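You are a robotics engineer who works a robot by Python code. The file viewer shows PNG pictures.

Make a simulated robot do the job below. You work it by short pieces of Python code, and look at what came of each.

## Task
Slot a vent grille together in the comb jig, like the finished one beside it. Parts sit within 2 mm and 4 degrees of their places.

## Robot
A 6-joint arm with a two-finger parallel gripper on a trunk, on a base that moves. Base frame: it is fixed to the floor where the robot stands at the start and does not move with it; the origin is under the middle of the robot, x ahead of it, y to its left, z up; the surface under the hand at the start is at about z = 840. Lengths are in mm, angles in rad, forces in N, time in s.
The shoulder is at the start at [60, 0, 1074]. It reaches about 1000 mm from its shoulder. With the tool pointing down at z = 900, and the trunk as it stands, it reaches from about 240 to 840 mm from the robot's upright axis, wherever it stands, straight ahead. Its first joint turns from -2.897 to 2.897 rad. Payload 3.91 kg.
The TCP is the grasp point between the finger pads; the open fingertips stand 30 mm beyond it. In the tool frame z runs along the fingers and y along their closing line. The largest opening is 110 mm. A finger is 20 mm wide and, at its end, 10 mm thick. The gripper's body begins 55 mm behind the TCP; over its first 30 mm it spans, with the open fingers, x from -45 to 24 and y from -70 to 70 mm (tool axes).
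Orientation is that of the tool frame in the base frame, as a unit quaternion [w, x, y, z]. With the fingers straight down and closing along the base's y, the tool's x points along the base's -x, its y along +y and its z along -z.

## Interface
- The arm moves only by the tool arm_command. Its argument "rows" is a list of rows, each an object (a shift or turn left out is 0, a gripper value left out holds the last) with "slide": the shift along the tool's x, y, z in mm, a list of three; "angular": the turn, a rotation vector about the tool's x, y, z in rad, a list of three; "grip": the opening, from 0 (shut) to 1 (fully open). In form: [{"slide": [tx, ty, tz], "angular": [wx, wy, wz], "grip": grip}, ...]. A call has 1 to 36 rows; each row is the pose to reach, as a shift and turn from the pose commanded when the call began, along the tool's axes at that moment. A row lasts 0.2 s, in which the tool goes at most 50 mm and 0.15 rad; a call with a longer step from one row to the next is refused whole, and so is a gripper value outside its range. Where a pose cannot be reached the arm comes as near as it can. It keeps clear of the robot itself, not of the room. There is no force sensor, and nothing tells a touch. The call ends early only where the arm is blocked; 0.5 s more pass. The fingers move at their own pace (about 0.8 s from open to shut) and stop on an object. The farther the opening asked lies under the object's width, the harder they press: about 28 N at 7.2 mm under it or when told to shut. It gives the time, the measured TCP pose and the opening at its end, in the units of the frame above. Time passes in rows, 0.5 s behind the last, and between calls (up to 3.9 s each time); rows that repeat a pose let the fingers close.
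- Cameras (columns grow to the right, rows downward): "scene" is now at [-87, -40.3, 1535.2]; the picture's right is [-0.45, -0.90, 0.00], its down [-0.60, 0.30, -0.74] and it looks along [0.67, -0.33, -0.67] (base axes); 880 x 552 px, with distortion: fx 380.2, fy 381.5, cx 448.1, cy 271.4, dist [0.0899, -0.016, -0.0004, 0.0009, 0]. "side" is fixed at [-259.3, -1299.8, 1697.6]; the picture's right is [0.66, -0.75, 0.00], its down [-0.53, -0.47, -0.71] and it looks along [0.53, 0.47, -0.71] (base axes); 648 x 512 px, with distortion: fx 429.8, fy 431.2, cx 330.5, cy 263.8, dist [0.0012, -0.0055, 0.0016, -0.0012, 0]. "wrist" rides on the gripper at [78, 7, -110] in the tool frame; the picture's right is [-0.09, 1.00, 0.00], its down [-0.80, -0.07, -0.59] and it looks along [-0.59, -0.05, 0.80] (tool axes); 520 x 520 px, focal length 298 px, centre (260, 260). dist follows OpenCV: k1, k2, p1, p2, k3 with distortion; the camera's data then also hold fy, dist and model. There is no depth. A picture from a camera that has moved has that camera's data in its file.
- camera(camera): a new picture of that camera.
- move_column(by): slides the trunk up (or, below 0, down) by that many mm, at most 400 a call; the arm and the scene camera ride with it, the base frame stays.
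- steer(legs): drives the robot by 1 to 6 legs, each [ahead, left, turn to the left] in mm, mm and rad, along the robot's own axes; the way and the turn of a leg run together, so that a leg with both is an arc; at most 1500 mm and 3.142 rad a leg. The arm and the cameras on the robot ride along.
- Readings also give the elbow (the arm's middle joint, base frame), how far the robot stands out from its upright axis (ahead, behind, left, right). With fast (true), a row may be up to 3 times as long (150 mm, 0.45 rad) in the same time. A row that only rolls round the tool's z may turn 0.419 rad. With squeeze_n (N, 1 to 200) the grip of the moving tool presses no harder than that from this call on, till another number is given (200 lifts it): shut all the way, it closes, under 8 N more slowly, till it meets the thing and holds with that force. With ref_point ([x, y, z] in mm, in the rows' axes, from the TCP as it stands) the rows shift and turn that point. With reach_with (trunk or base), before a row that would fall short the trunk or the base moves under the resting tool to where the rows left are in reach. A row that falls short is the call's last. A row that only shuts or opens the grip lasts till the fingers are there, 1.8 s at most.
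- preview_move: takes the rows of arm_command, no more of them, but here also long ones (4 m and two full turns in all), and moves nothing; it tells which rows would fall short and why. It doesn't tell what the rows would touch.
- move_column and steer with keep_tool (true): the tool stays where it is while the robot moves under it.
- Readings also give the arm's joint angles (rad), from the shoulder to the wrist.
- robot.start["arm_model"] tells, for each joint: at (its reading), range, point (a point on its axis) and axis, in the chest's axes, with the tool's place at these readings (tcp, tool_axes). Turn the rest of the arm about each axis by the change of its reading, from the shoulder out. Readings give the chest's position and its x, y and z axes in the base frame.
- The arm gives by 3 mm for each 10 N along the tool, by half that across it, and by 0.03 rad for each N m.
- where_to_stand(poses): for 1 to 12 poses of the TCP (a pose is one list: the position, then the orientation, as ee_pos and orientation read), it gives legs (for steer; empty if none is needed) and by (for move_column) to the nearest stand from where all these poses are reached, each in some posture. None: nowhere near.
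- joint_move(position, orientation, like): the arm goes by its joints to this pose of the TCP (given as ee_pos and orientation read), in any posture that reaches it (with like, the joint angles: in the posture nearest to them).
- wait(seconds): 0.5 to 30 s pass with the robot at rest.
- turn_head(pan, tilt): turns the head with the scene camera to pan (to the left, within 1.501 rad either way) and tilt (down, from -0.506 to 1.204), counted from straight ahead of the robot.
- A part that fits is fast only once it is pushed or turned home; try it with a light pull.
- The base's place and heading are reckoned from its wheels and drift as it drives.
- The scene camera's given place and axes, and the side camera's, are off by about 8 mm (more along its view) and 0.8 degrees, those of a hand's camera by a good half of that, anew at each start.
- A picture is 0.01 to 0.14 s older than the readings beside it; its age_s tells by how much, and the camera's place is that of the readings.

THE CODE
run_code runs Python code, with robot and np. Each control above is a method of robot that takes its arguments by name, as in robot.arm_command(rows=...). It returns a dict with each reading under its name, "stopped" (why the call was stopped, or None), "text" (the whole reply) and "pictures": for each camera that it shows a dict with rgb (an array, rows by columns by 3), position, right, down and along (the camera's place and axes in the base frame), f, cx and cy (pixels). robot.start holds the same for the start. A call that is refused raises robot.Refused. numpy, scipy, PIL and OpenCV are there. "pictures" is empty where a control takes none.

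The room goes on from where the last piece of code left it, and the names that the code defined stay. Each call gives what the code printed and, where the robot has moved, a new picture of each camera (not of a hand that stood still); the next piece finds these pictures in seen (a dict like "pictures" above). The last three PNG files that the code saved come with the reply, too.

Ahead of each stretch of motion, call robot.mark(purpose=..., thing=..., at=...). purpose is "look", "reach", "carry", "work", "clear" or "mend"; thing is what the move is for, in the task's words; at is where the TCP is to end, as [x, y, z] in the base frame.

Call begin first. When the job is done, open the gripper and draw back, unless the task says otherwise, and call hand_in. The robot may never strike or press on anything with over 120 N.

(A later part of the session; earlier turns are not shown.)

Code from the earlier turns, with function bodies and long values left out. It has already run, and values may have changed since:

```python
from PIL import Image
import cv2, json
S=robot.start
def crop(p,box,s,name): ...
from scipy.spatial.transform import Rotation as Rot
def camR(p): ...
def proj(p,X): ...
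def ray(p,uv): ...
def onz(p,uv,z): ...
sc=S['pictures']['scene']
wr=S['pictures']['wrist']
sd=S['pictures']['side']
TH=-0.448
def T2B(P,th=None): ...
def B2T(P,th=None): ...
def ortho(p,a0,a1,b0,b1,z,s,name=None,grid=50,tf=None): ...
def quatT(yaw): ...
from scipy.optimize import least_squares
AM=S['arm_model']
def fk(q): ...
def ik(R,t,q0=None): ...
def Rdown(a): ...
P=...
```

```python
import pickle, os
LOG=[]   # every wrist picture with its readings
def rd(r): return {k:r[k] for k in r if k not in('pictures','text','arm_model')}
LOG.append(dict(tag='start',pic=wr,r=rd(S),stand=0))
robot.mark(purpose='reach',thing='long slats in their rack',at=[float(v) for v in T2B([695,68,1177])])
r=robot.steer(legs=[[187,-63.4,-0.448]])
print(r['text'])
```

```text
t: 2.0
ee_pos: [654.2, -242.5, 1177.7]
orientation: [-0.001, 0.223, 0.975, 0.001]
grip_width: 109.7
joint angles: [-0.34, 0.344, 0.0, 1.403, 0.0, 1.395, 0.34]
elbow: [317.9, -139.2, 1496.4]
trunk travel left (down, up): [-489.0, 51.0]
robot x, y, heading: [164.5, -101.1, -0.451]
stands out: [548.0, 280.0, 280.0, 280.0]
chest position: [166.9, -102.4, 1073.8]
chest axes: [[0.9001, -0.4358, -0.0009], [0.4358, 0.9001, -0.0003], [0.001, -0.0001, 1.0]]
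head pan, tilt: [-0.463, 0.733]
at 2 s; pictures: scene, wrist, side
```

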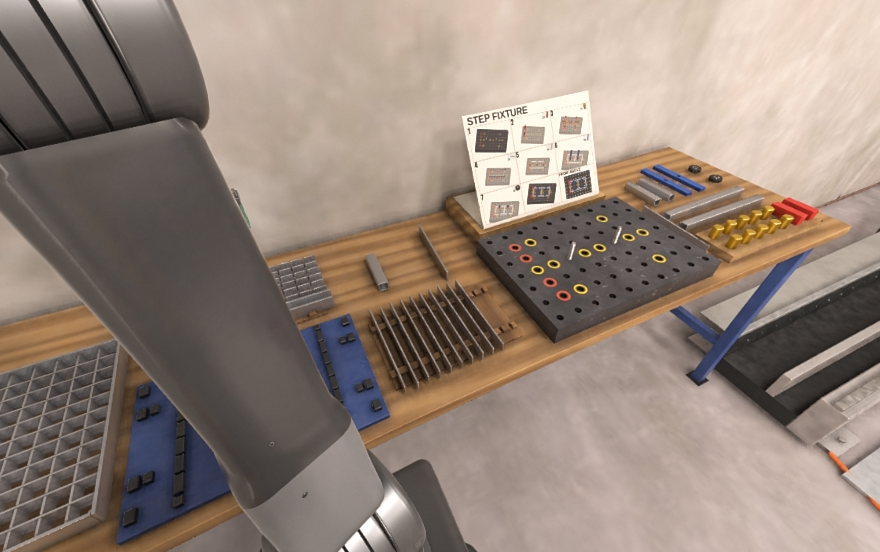

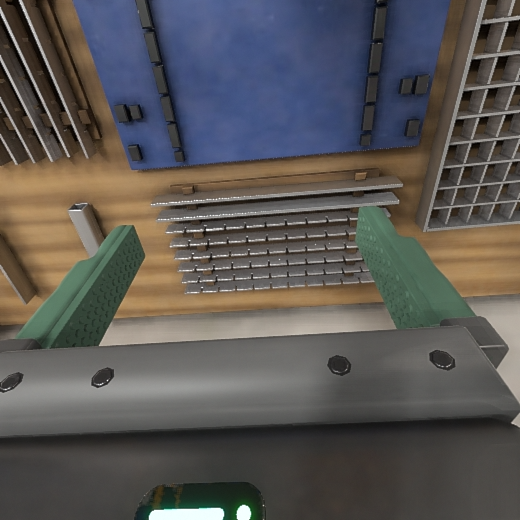

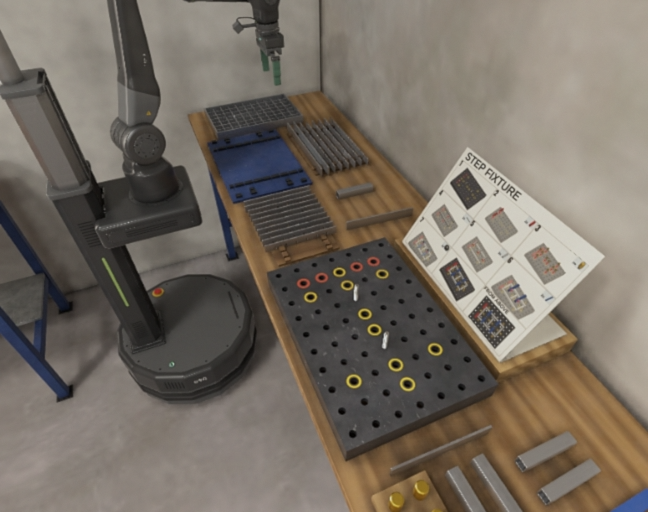

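```python
def snap(tag,n=4,cam='wrist',log=True):
    ps=[]; 
    for i in range(n):
        r=robot.camera(camera=cam); ps.append(r['pictures'][cam])
    p=dict(ps[-1]); st=np.array([q['rgb'] for q in ps],np.float32)
    p['f32']=st.mean(0); p['rgb']=np.clip(p['f32']+.5,0,255).astype(np.uint8)
    e=dict(tag=tag,pic=p,r=rd(r),stand=STAND,noise=float(st.std(0).mean()))
    if log and cam=='wrist': LOG.append(e)
    return e
STAND=1
r1=r
e=snap('over',6); print(e['r'],e['noise'],{a:b for a,b in e['pic'].items() if a not in('rgb','f32')})
crop(e['pic'],(90,0,450,310),4,'a.png')
ortho(e['pic'],560,1050,-260,420,872,2.2,'b.png')
e2=snap('sc1',6,'scene'); sc1=e2['pic']; crop(sc1,(0,320,220,552),5,'c.png')
```

```text
{'stopped': None, 'taken': ''} 4.291284084320068 {'position': array([ 586.7, -204.3, 1287.7]), 'right': array([ 5.133e-01,  8.583e-01, -7.000e-04]), 'down': array([ 0.6918, -0.4132,  0.5921]), 'along': array([ 0.5079, -0.3044, -0.8058]), 'f': 298.4, 'cx': 260.0, 'cy': 260.0, 'age_s': 0.137}
at 2 s; pictures: a.png, b.png, c.png
```

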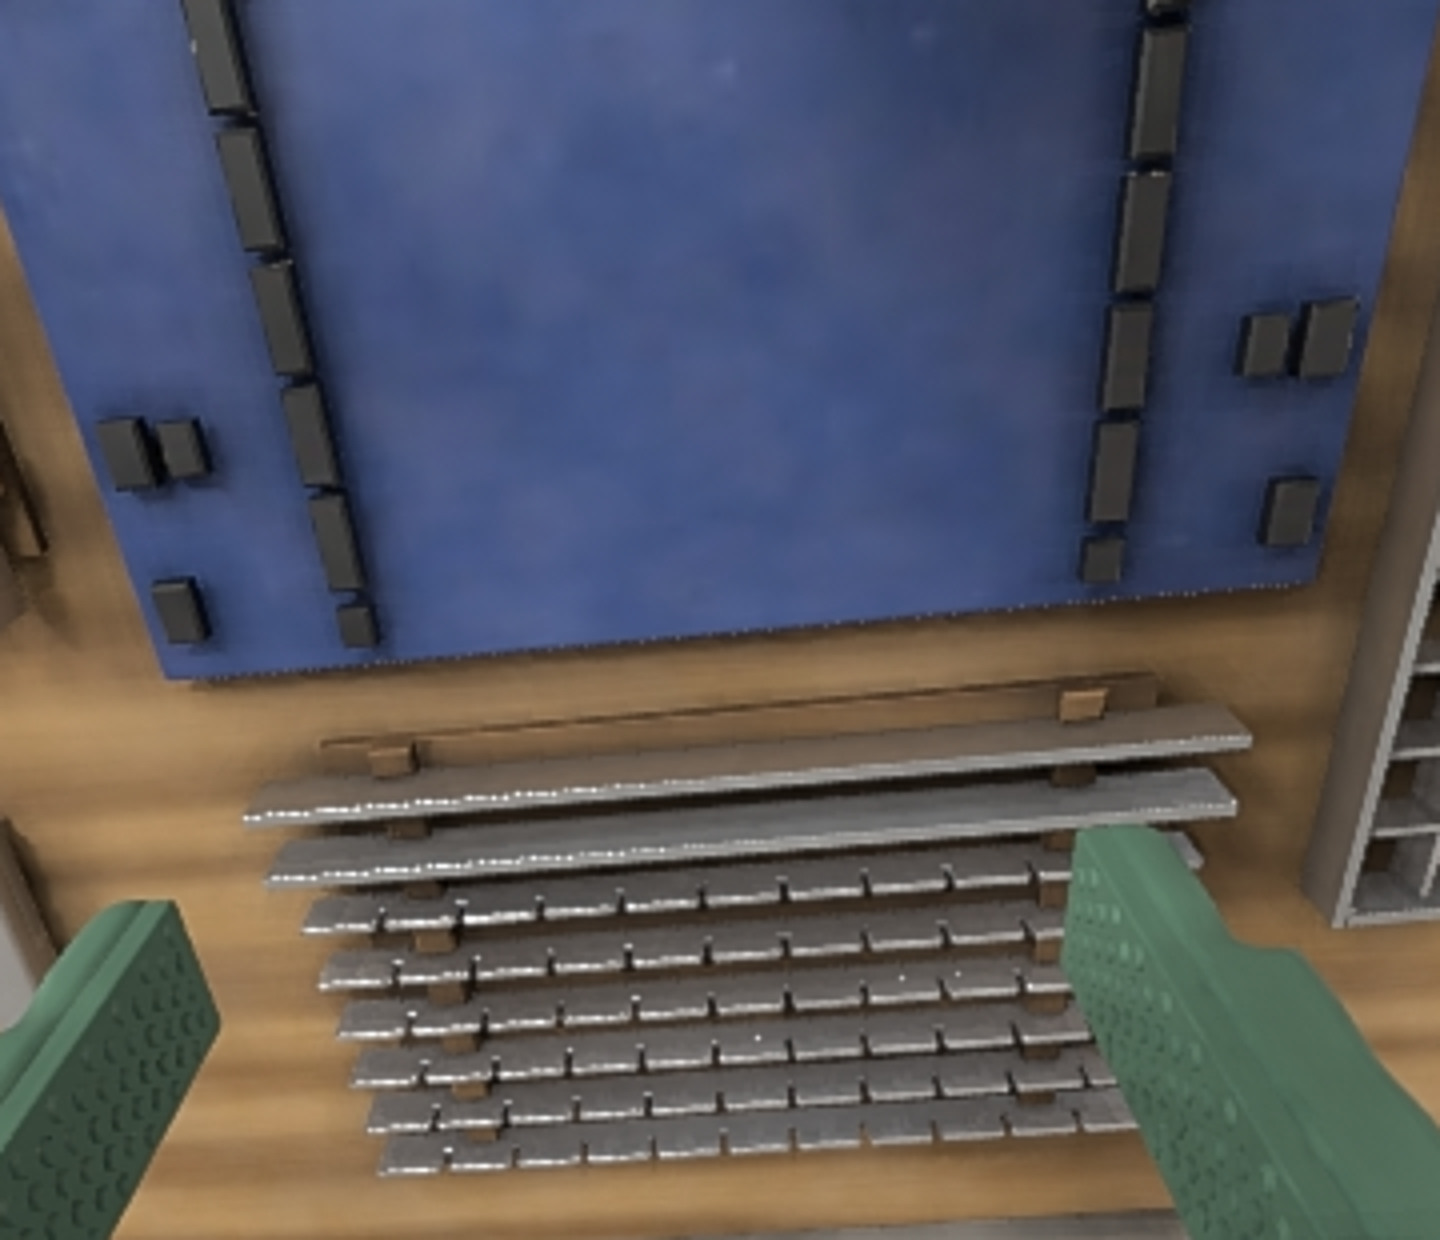

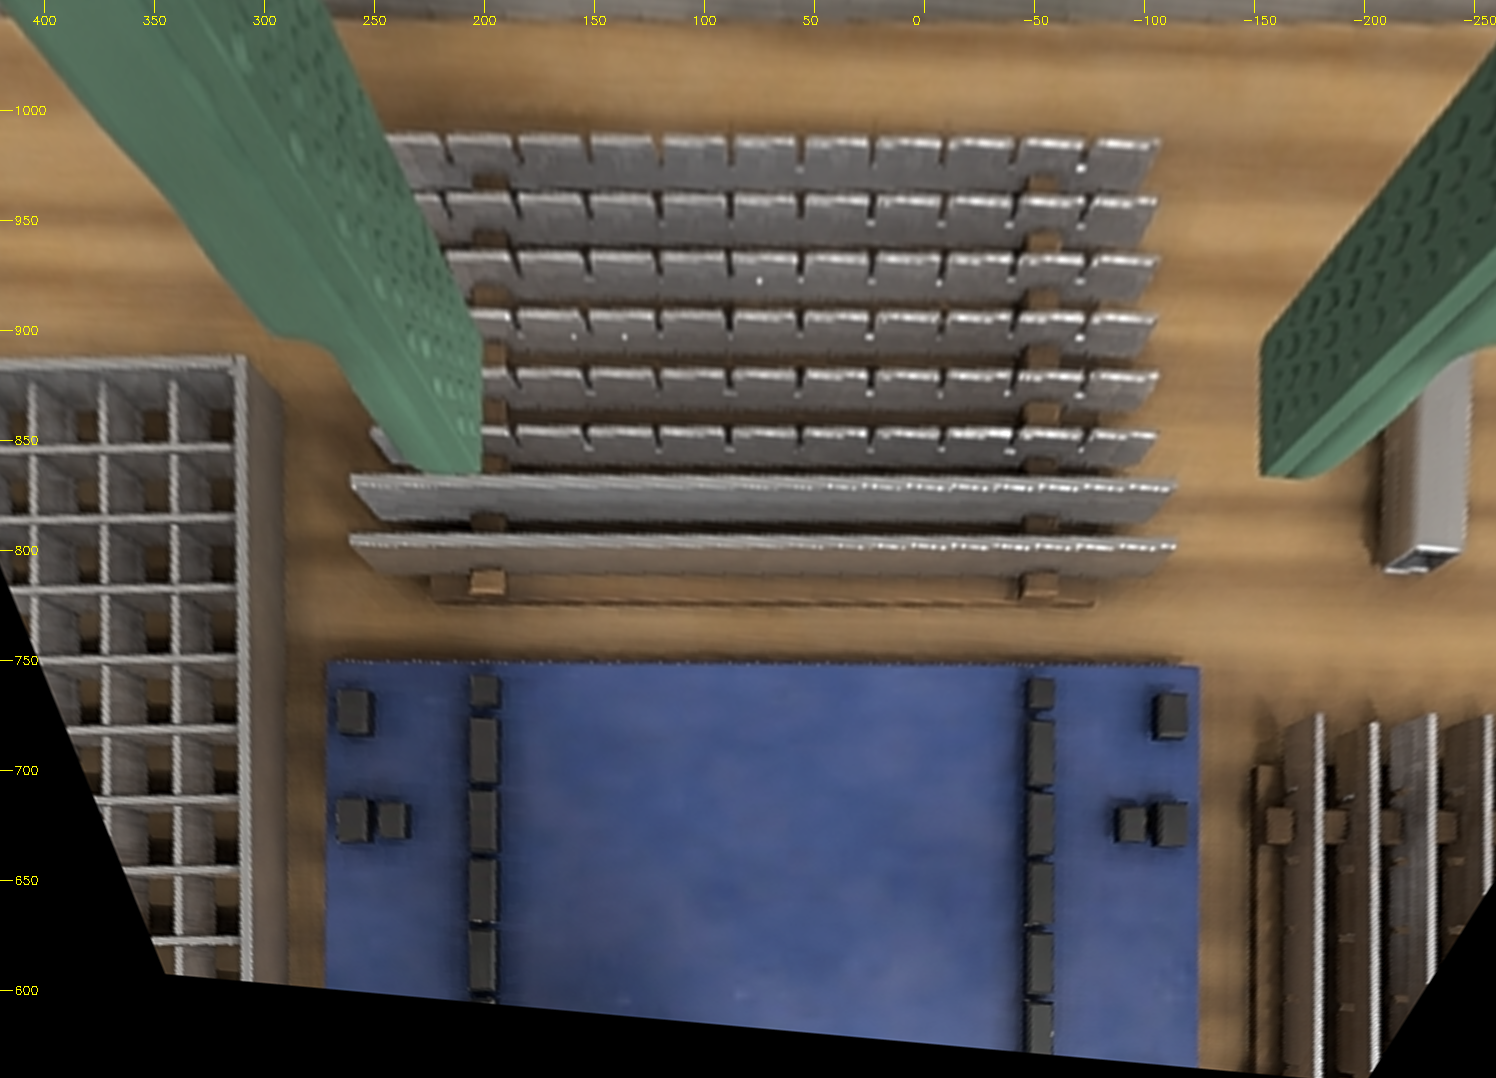

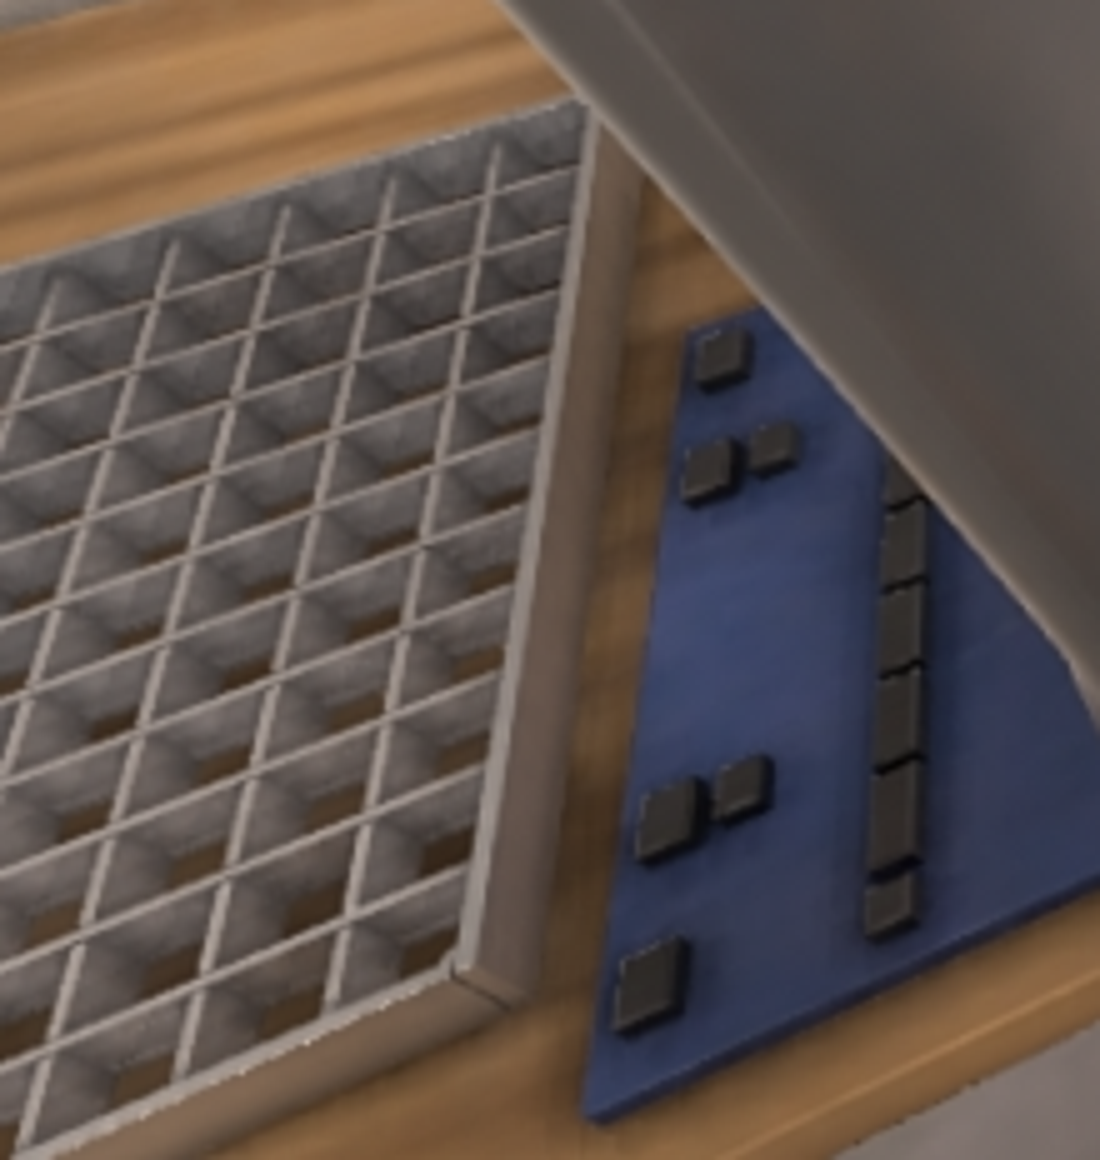

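```python
from scipy.spatial.transform import Slerp
from scipy.interpolate import CubicSpline
LOG[-1]['r']=rd(r1)
def q2R(q): return Rot.from_quat([q[1],q[2],q[3],q[0]]).as_matrix()
RBT=Rot.from_rotvec([0,0,TH]).as_matrix()   # bench axes -> base
CMD=dict(p=B2T(np.array(r1['ee_pos'])),R=Rdown(np.pi-0.451-TH),g=1.0)   # commanded pose, bench axes
LAST=rd(r1)
def rows_from(poses):
    rows=[]
    for p,R,g in poses:
        row=dict(slide=[float(v) for v in CMD['R'].T@(p-CMD['p'])],angular=[float(v) for v in Rot.from_matrix(CMD['R'].T@R).as_rotvec()])
        if g is not None: row['grip']=float(g)
        rows.append(row)
    return rows
def send(poses,**kw):
    global LAST
    r=robot.arm_command(rows=rows_from(poses),**kw); LAST=rd(r)
    CMD['p'],CMD['R']=np.array(poses[-1][0],float),poses[-1][1].copy()
    for p,R,g in poses:
        if g is not None: CMD['g']=g
    pm=B2T(np.array(r['ee_pos'])); Rm=RBT.T@q2R(r['orientation'])
    print('t',r['t'],'cmd',CMD['p'].round(1),'err',(pm-CMD['p']).round(1),'rot',(1000*Rot.from_matrix(Rm@CMD['R'].T).as_rotvec()).round(0),'grip',r['grip_width'],'stopped',r['stopped'])
    if r['stopped']: print(r['text'])
    return r
def path(pts,R1=None,g1=None,vmax=44,acc=16,blend=30,rot_span=(0,1),g_at=0.0,start=None,vend=None):
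    """rounded polyline with a trapezoid speed profile; returns poses"""
    p0,R0=(CMD['p'],CMD['R']) if start is None else start
    R1=R0 if R1 is None else R1
    P=[np.array(p0,float)]+[np.array(p,float) for p in pts]
    bl=blend if np.ndim(blend) else [blend]*len(P)
    D=[P[0]]
    for i in range(1,len(P)-1):
        u=P[i-1]-P[i]; v=P[i+1]-P[i]; lu,lv=np.linalg.norm(u),np.linalg.norm(v)
        d1=min(bl[i-1],lu*(1 if i==1 else .5)); d2=min(bl[i-1],lv*(1 if i==len(P)-2 else .5))
        A=P[i]+u/lu*d1; B=P[i]+v/lv*d2
        for t in np.linspace(0,1,15): D.append((1-t)**2*A+2*t*(1-t)*P[i]+t*t*B)
    D.append(P[-1]); D=np.array(D); s=np.r_[0,np.cumsum(np.linalg.norm(np.diff(D,axis=0),axis=1))]; L=max(s[-1],1e-6)
    rv=Rot.from_matrix(R1@R0.T).as_rotvec()
    for n in range(1,200):
        k=np.arange(n); w=np.minimum(np.minimum(k+1,n-k)*acc,vmax).astype(float)
        if w.sum()<L: continue
        f=np.cumsum(w)/w.sum(); fr=np.clip((f-rot_span[0])/(rot_span[1]-rot_span[0]),0,1)
        if np.max(np.diff(np.r_[0,fr]))*np.linalg.norm(rv)<=0.145: break
    out=[]
    for fi,ri in zip(f,fr):
        p=np.array([np.interp(fi*L,s,D[:,j]) for j in range(3)])
        out.append((p,Rot.from_rotvec(rv*ri).as_matrix()@R0,g1 if (g1 is not None and fi>=g_at) else None))
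    return out
def mark(purpose,thing,p): robot.mark(purpose=purpose,thing=thing,at=[round(float(v),1) for v in T2B(np.array(p,float))])
def snap(tag,n=5,cam='wrist',log=True):
    ps=[robot.camera(camera=cam)['pictures'][cam] for i in range(n)]
    p=dict(ps[-1]); st=np.array([q['rgb'] for q in ps],np.float32)
    p['f32']=st.mean(0); p['rgb']=np.clip(p['f32']+.5,0,255).astype(np.uint8)
    e=dict(tag=tag,pic=p,r=dict(LAST),stand=STAND,cmd=dict(p=CMD['p'].copy(),R=CMD['R'].copy(),g=CMD['g']),cp=np.array([q['position'] for q in ps]))
    if log and cam=='wrist': LOG.append(e)
    return e
RL=Rdown(-np.pi/2)
tgt=[981,75,1005]
ps=path([tgt],RL,15/110); print(len(ps))
print(robot.preview_move(rows=rows_from(ps))['text'])
mark('reach','long slat 1',tgt)
r=send(ps); print(r['text'])
e=snap('rack hi'); print(e['cp'])
crop(e['pic'],(0,0,520,360),3,'a.png')
```

```text
13
every row is in reach
t 5.7 cmd [ 981.   75. 1005.] err [-2.3  0.7  0.5] rot [-2.  8.  3.] grip 15.3 stopped None
t: 5.7
ee_pos: [914.9, -355.7, 1005.5]
orientation: [-0.003, -0.534, 0.846, 0.003]
grip_width: 15.3
joint angles: [-0.223, 1.157, 0.0, 0.499, -0.002, 1.491, -1.351]
elbow: [582.6, -215.5, 1293.9]
joints allow a turn about the tool's z of: [4.363, -1.571]
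trunk travel left (down, up): [-489.0, 51.0]
robot x, y, heading: [164.6, -101.2, -0.451]
stands out: [842.0, 280.0, 280.0, 280.0]
chest position: [166.8, -103.7, 1074.8]
chest axes: [[0.9001, -0.4357, -0.0021], [0.4357, 0.9001, -0.0005], [0.0021, -0.0005, 1.0]]
head pan, tilt: [-0.463, 0.733]
[[ 875.7 -425.  1116.1]
 [ 875.7 -425.  1116.1]
 [ 875.7 -425.  1116.1]
 [ 875.7 -425.  1116.1]
 [ 875.7 -425.  1116.1]]
at 6 s; pictures: scene, wrist, side, a.png
```

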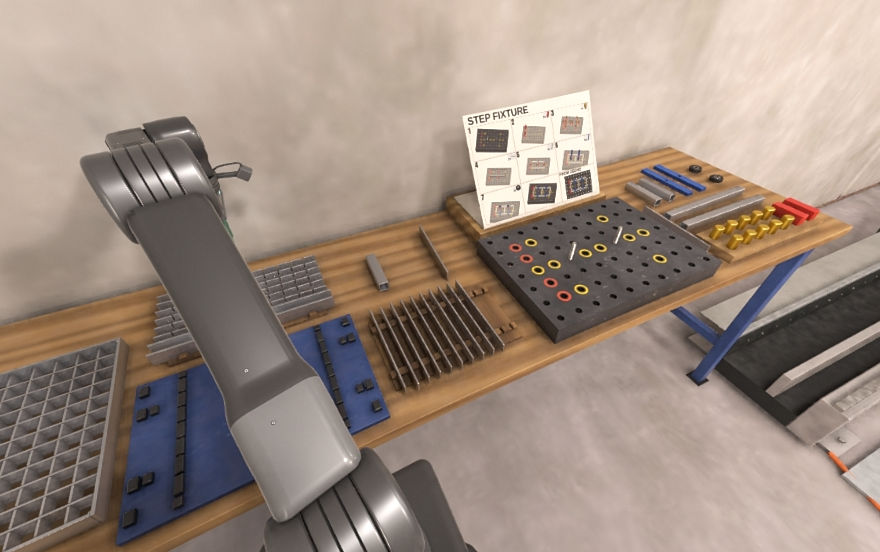

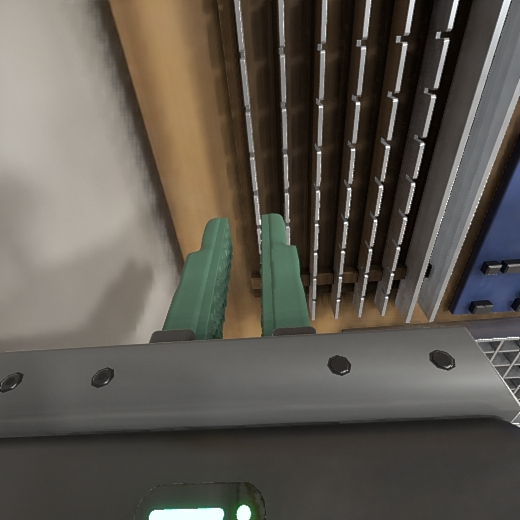

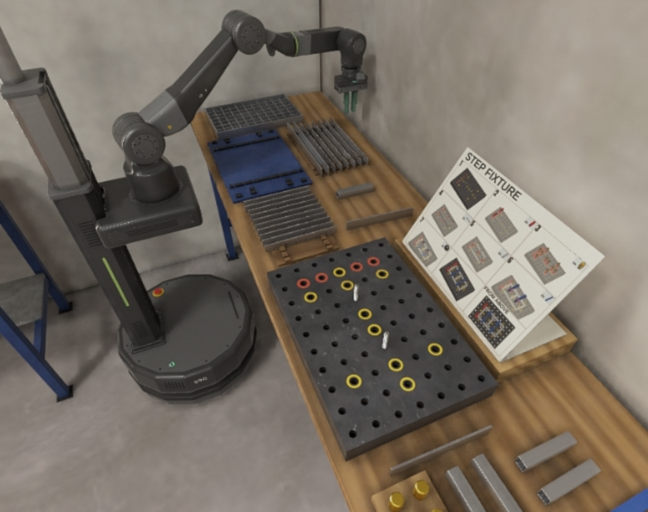

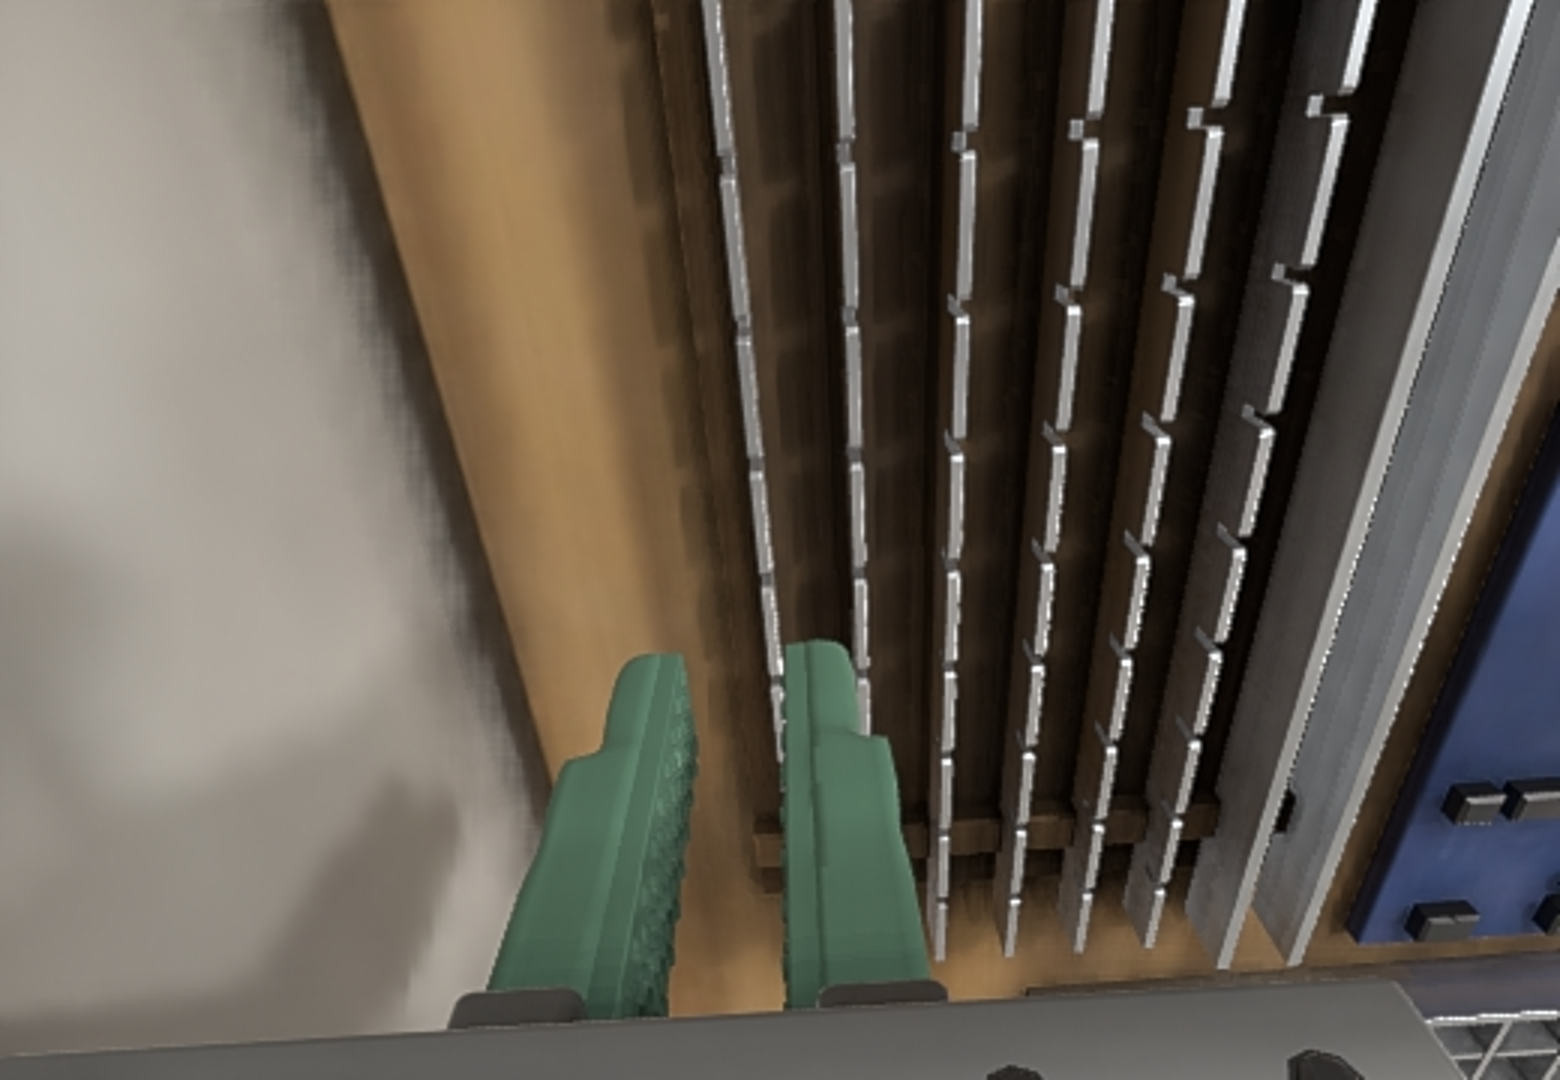

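```python
def orth(R):
    u,_,vt=np.linalg.svd(R); return u@vt
def campose(e):  # reported camera pose, bench axes (R columns = right, down, along)
    p=e['pic']; return orth(RBT.T@camR(p).T), B2T(p['position'])
for e in LOG:
    Rc,pc=campose(e); Rt=RBT.T@q2R(e['r']['orientation']); pt=B2T(np.array(e['r']['ee_pos']))
    print(e['tag'],(Rt.T@(pc-pt)).round(2),Rot.from_matrix(Rt.T@Rc).as_rotvec().round(4))
p=LOG[-1]['pic']
print('wall foot',B2T(onz(p,[[110,0],[145,135],[182,262]],840)).round(1))
ortho(p,700,1100,-40,330,876,3.5,'a.png',grid=25)
crop(seen['side'],(290,20,410,170),7,'b.png')
```

```text
start [  77.39    6.58 -111.19] [-0.479  -0.5297  1.5977]
over [  77.66    5.23 -109.81] [-0.4796 -0.5277  1.5975]
rack hi [  79.63    6.49 -110.4 ] [-0.4775 -0.5273  1.5985]
wall foot [[1074.3  -36.   840. ]
 [1078.    53.5  840. ]
 [1079.1  192.5  840. ]]
at 6 s; pictures: a.png, b.png
```

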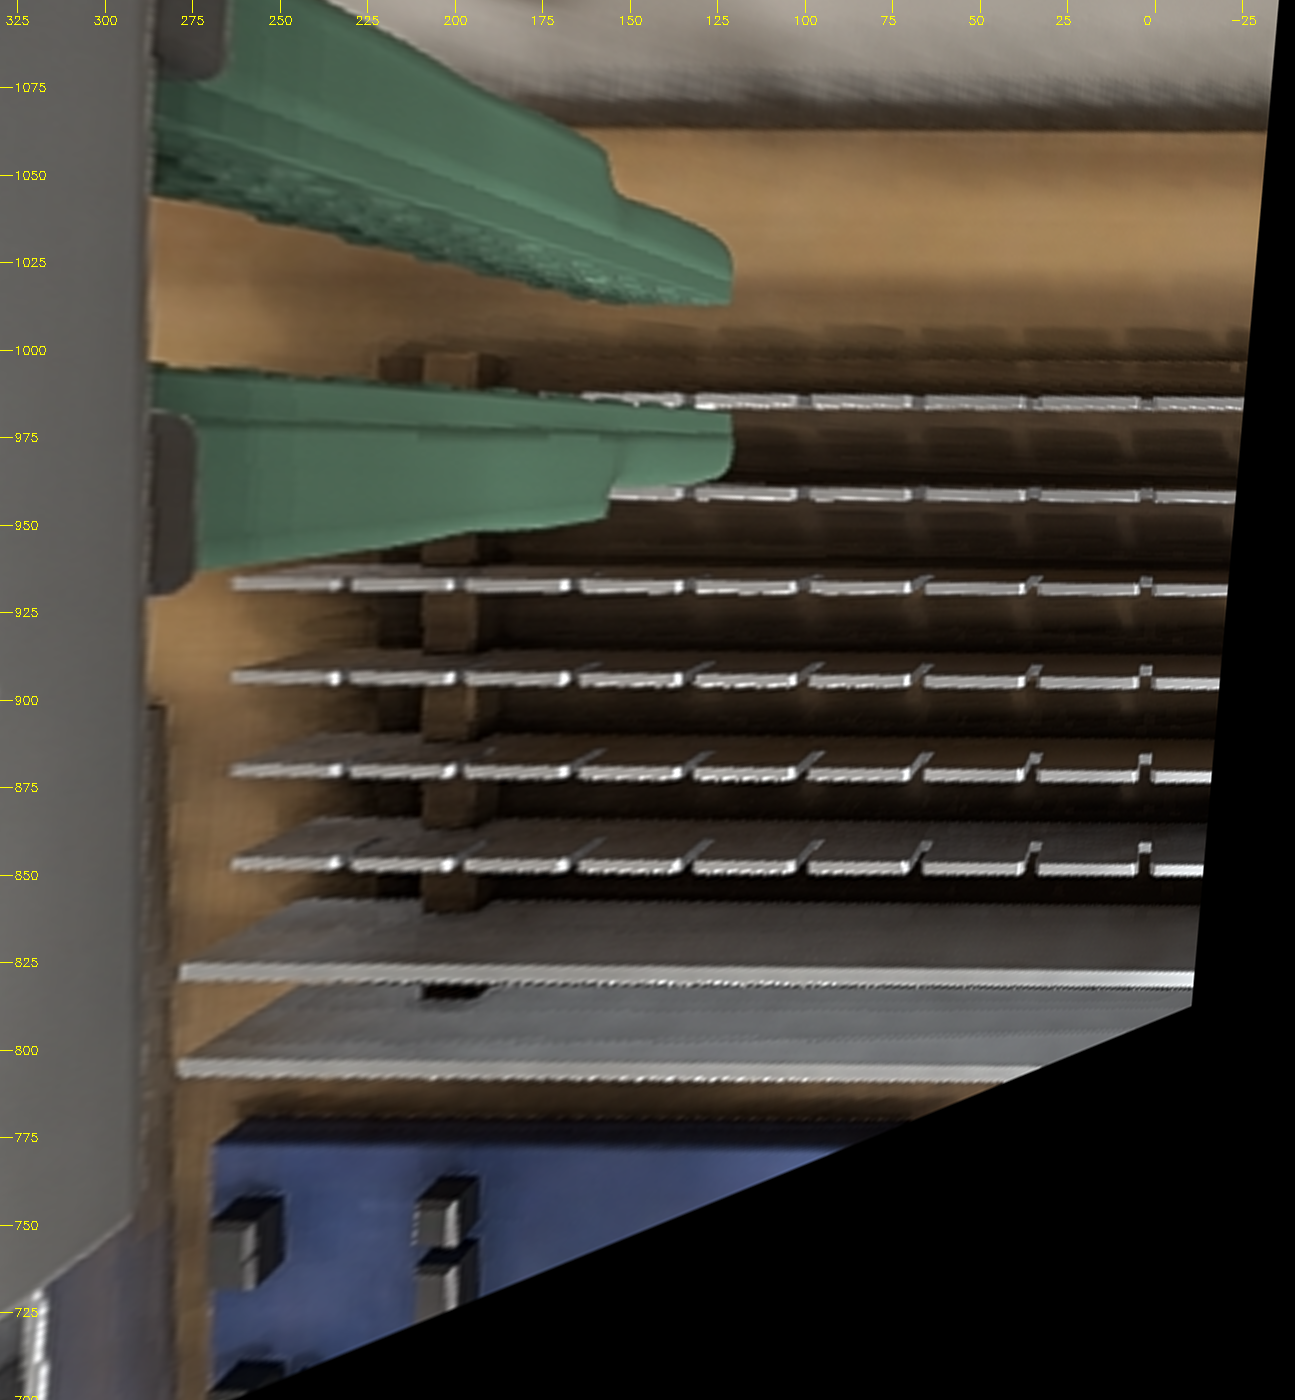

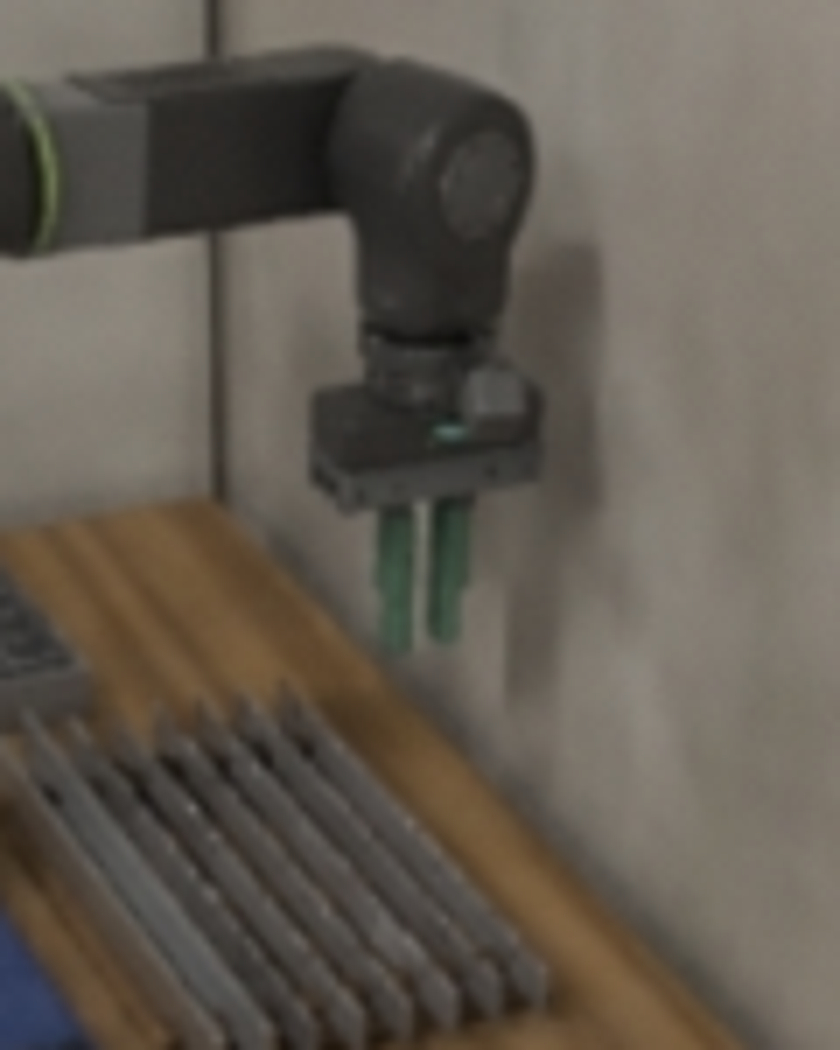

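```python
F=298.4
RC0=Rot.from_rotvec([-0.4787,-0.5283,1.5979]).as_matrix(); TC0=np.array([78.2,6.5,-110.3])
def pj(Rc,pc,X):
    c=(np.asarray(X,float)-pc)@Rc
    return np.stack([F*c[...,0]/c[...,2]+CX,F*c[...,1]/c[...,2]+CY],-1)
CX=CY=259.5
def view(img,box,s,name,lines=(),pts=(),gam=1.0):
    x0,y0,x1,y1=box
    im=np.clip(255*(np.asarray(img,np.float32)[y0:y1,x0:x1]/255)**gam,0,255)
    im=np.clip(cv2.resize(im,None,fx=s,fy=s,interpolation=cv2.INTER_CUBIC),0,255).astype(np.uint8).copy()
    f=lambda u:tuple(int(round(v*16)) for v in ((u[0]-x0+.5)*s-.5,(u[1]-y0+.5)*s-.5))
    for L in lines:
        col=L[2] if len(L)>2 else (255,0,0)
        if np.abs(np.r_[L[0],L[1]]).max()<5000: cv2.line(im,f(L[0]),f(L[1]),col,1,cv2.LINE_AA,4)
    for u in pts:
        if np.abs(u).max()<5000: cv2.circle(im,f(u),32,(255,255,0),1,cv2.LINE_AA,4)
    if name: Image.fromarray(im).save(name)
    return im
def fingerlines(Rc,pc,w):
    L=[]
    for sg in(-1,1):
        y=sg*w/2
        for A,B in [([10,y,30],[10,y,-45]),([-10,y,30],[-10,y,-45]),([10,y,30],[-10,y,30]),([10,y,30],[10,y+sg*10,30])]:
            L.append((pj(Rc,pc,A),pj(Rc,pc,B)))
    return L
view(LOG[1]['pic']['f32'],(10,200,170,360),8,'a.png',fingerlines(RC0,TC0,110))
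view(LOG[1]['pic']['f32'],(340,190,500,350),8,'b.png',fingerlines(RC0,TC0,110))
view(LOG[2]['pic']['f32'],(150,195,320,350),8,'c.png',fingerlines(RC0,TC0,15));
```

```text
at 6 s; pictures: a.png, b.png, c.png
```

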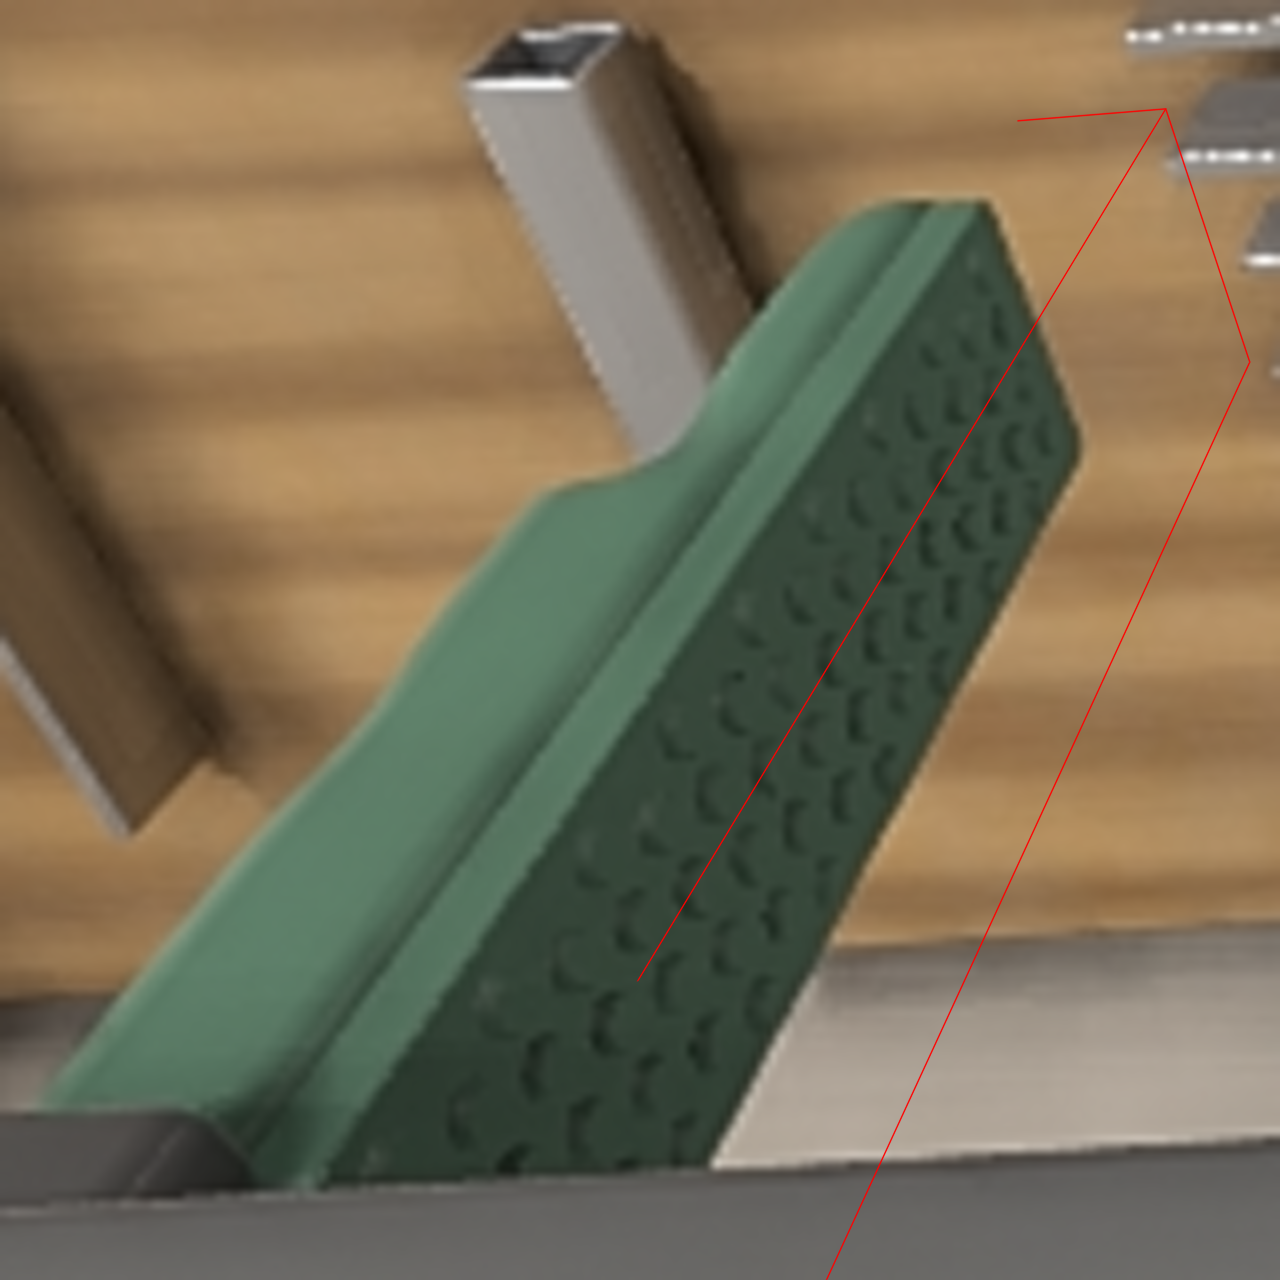

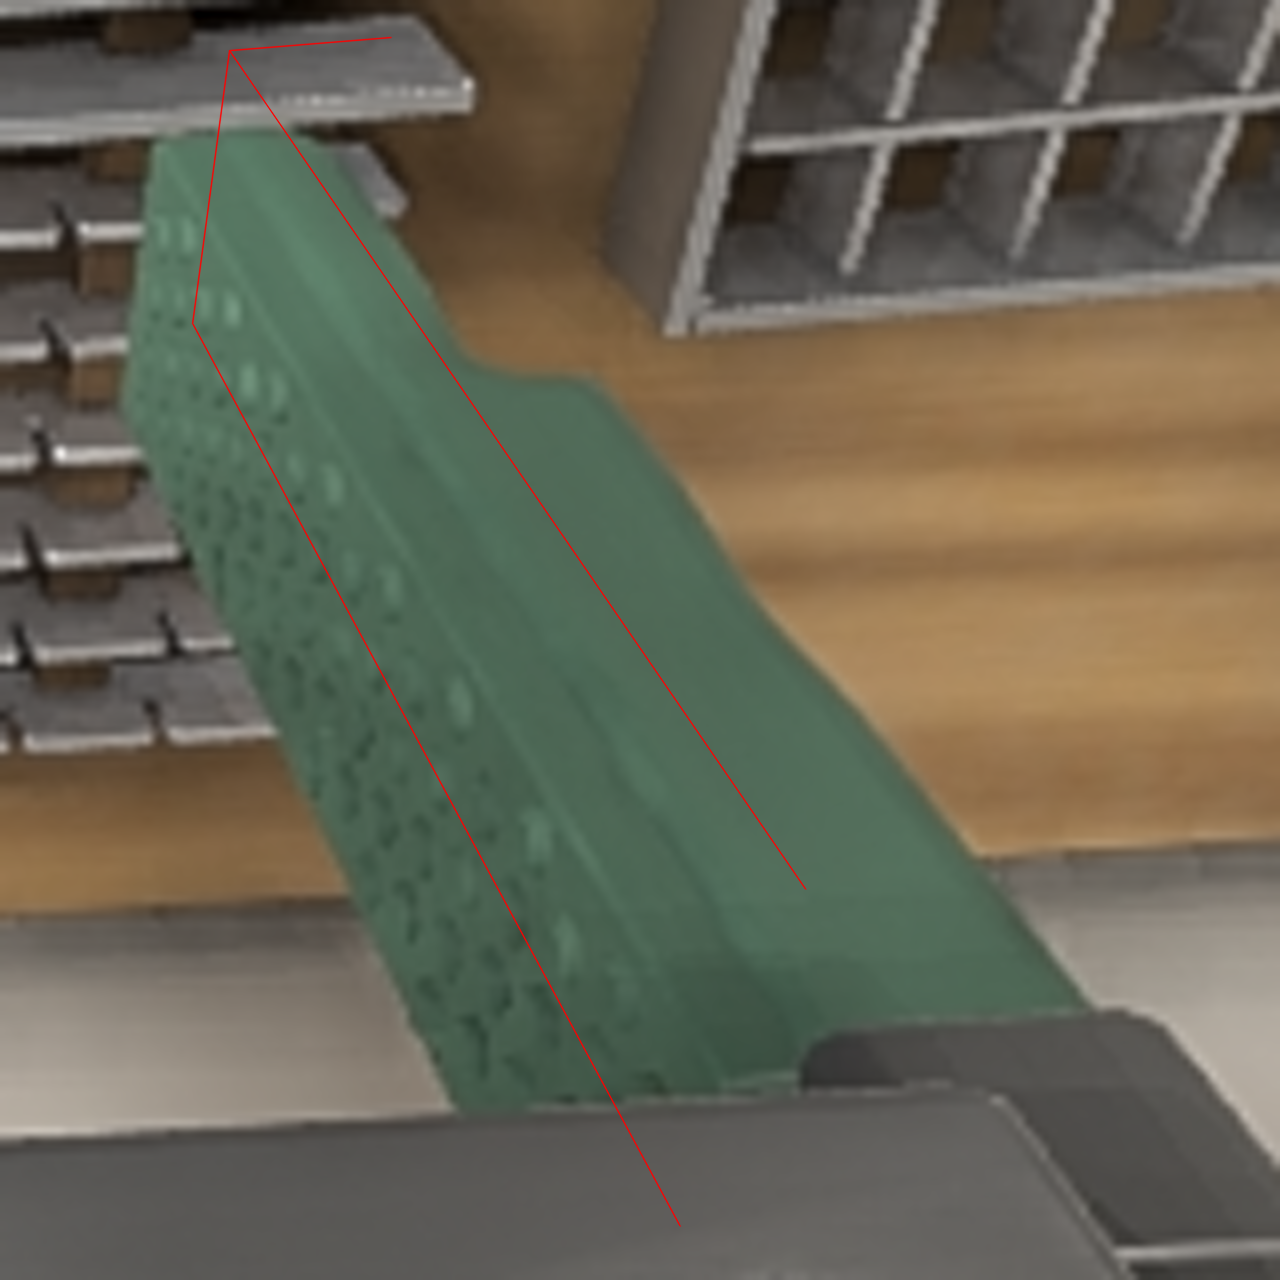

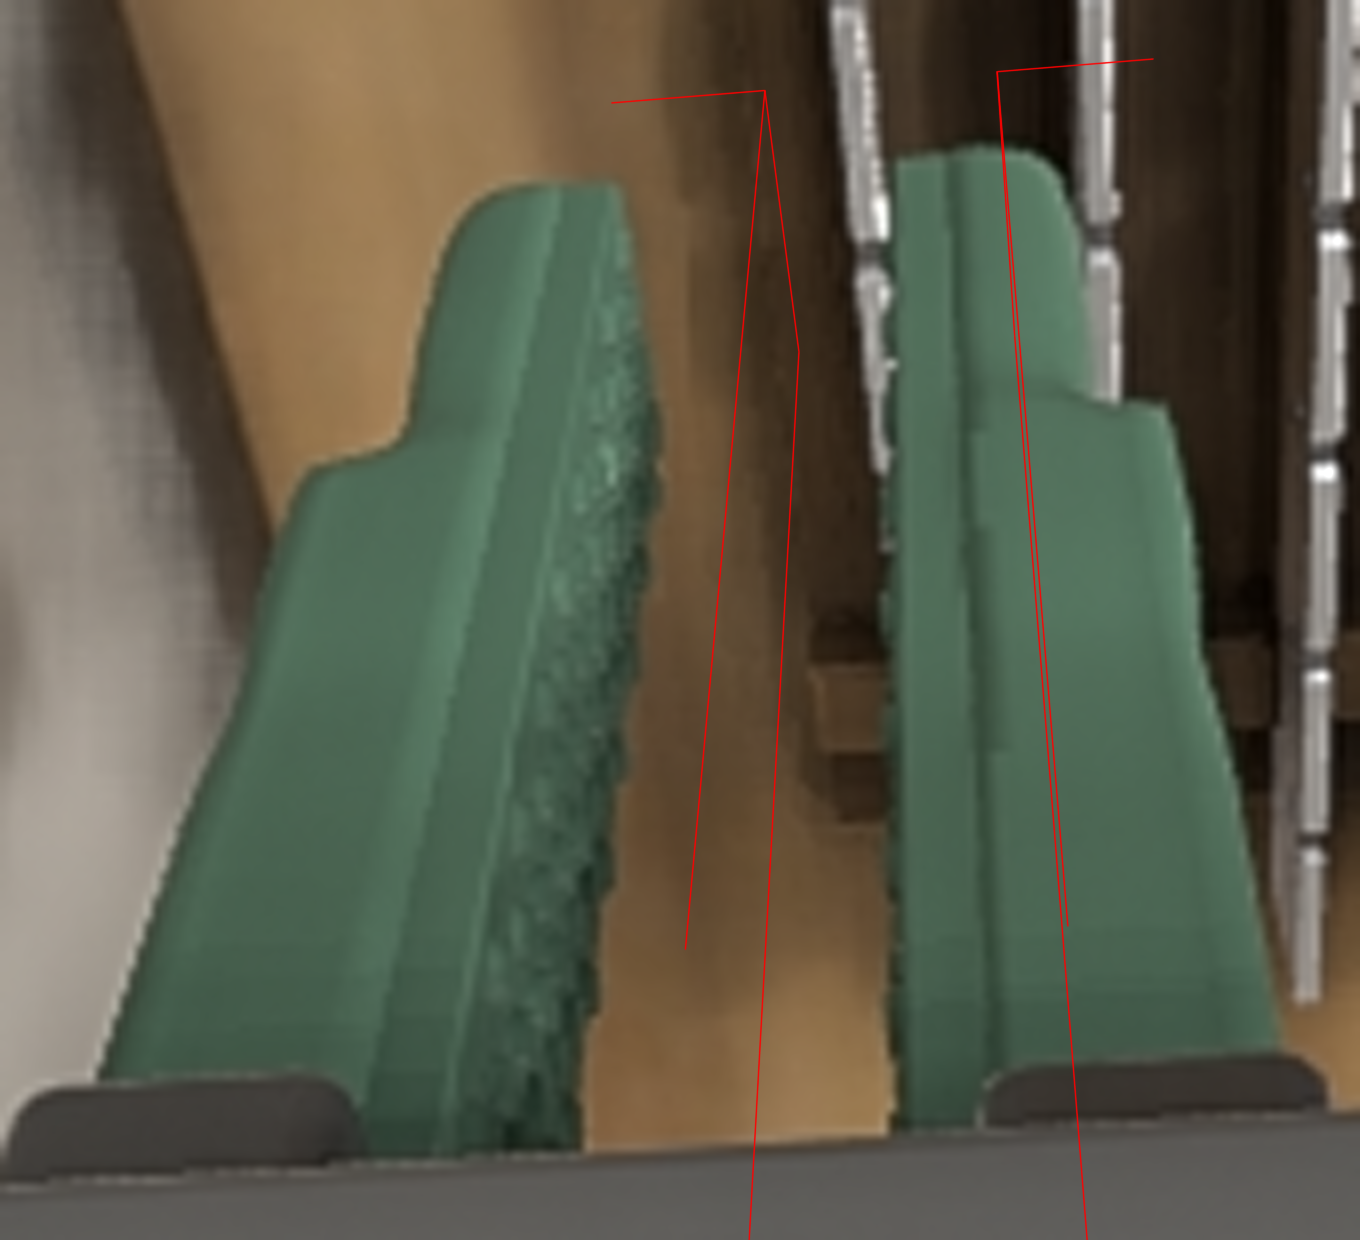

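```python
def up(u,box,s): return np.array(u,float)/s+np.array(box[:2])-0.5
bA,bB,bC=(10,200),(340,190),(150,195)
# finger observations: (kind, opening, side, xsign, uv)
FO=[('pt',109.8,-1,1,up((985,202),bA,8)),('pt',109.8,-1,-1,up((1086,452),bA,8)),('ln',109.8,-1,1,up((325,1180),bA,8)),('ln',109.8,-1,1,up((640,708),bA,8)),('ln',109.8,-1,-1,up((713,1165),bA,8)),
    ('pt',109.8,1,1,up((155,138),bB,8)),('pt',109.8,1,-1,up((120,412),bB,8)),('ln',109.8,1,-1,up((455,1108),bB,8)),('ln',109.8,1,1,up((660,990),bB,8)),('ln',109.8,1,1,up((400,545),bB,8)),
    ('pt',15.1,-1,1,up((618,183),bC,8)),('pt',15.1,1,1,up((895,158),bC,8)),('ln',15.1,-1,1,up((443,1150),bC,8)),('ln',15.1,-1,1,up((515,750),bC,8))]
def lndist(A,B,u):
    d=B-A; return (d[...,0]*(u[...,1]-A[...,1])-d[...,1]*(u[...,0]-A[...,0]))/np.linalg.norm(d,axis=-1)
def mount(m): return RC0@Rot.from_rotvec(np.array(m[3:6])/1000).as_matrix(), TC0+np.array(m[:3])
def finger_res(m,rec,hw):
    Rc,pc=mount(m); out=[]
    for k,w,sg,xs,u in FO:
        y=sg*(w/2+rec); A=pj(Rc,pc,[xs*hw,y,30])
        if k=='pt': out+=list(A-u)
        else: out.append(lndist(A,pj(Rc,pc,[xs*hw,y,-40]),u))
    return np.array(out)
rr=least_squares(lambda x:np.r_[finger_res(x[:6],x[6],x[7])/0.5,x[:3]/5,x[3:6]/8,x[6]/1.5,(x[7]-10)/1],np.r_[np.zeros(7),10])
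print(rr.x.round(2),finger_res(rr.x[:6],*rr.x[6:]).round(1)); print(np.sqrt(np.diag(np.linalg.inv(rr.jac.T@rr.jac))).round(2))
M=rr.x[:6].copy()
def toolpose(e):
    Rc,pc=campose(e); Rt=Rc@RC0.T; return Rt,pc-Rt@TC0
def truecam(e,m=None):
    Rt,pt=toolpose(e); Rm,pm=mount(M if m is None else m); return Rt@Rm,pt+Rt@pm
def ortho2(e,a0,a1,b0,b1,z,s,name=None,grid=25,cam=None,gam=1):
    Rc,pc=cam or truecam(e)
    p=dict(rgb=np.clip(255*(e['pic']['rgb']/255)**gam,0,255).astype(np.uint8),position=pc,right=Rc[:,0],down=Rc[:,1],along=Rc[:,2],f=F,cx=CX,cy=CY)
    return ortho(p,a0,a1,b0,b1,z,s,name,grid,tf=lambda P:P)
ortho2(LOG[1],700,1020,-130,300,876,3.5,'a.png'); ortho2(LOG[2],700,1020,-130,300,876,3.5,'b.png');
```

```text
[ 0.69  6.9   9.58 -0.89  6.52 -0.11  1.    9.79] [ 0.3 -0.2 -0.1  0.1 -0.1  0.3  0.   0.   0.1  0.2 -0.1 -0.2  0.3 -0.2
 -0.2 -0.2 -0.3  0.2 -0.  -0.1]
[0.39 0.36 0.64 3.15 2.62 1.55 0.16 0.1 ]
at 6 s; pictures: a.png, b.png
```

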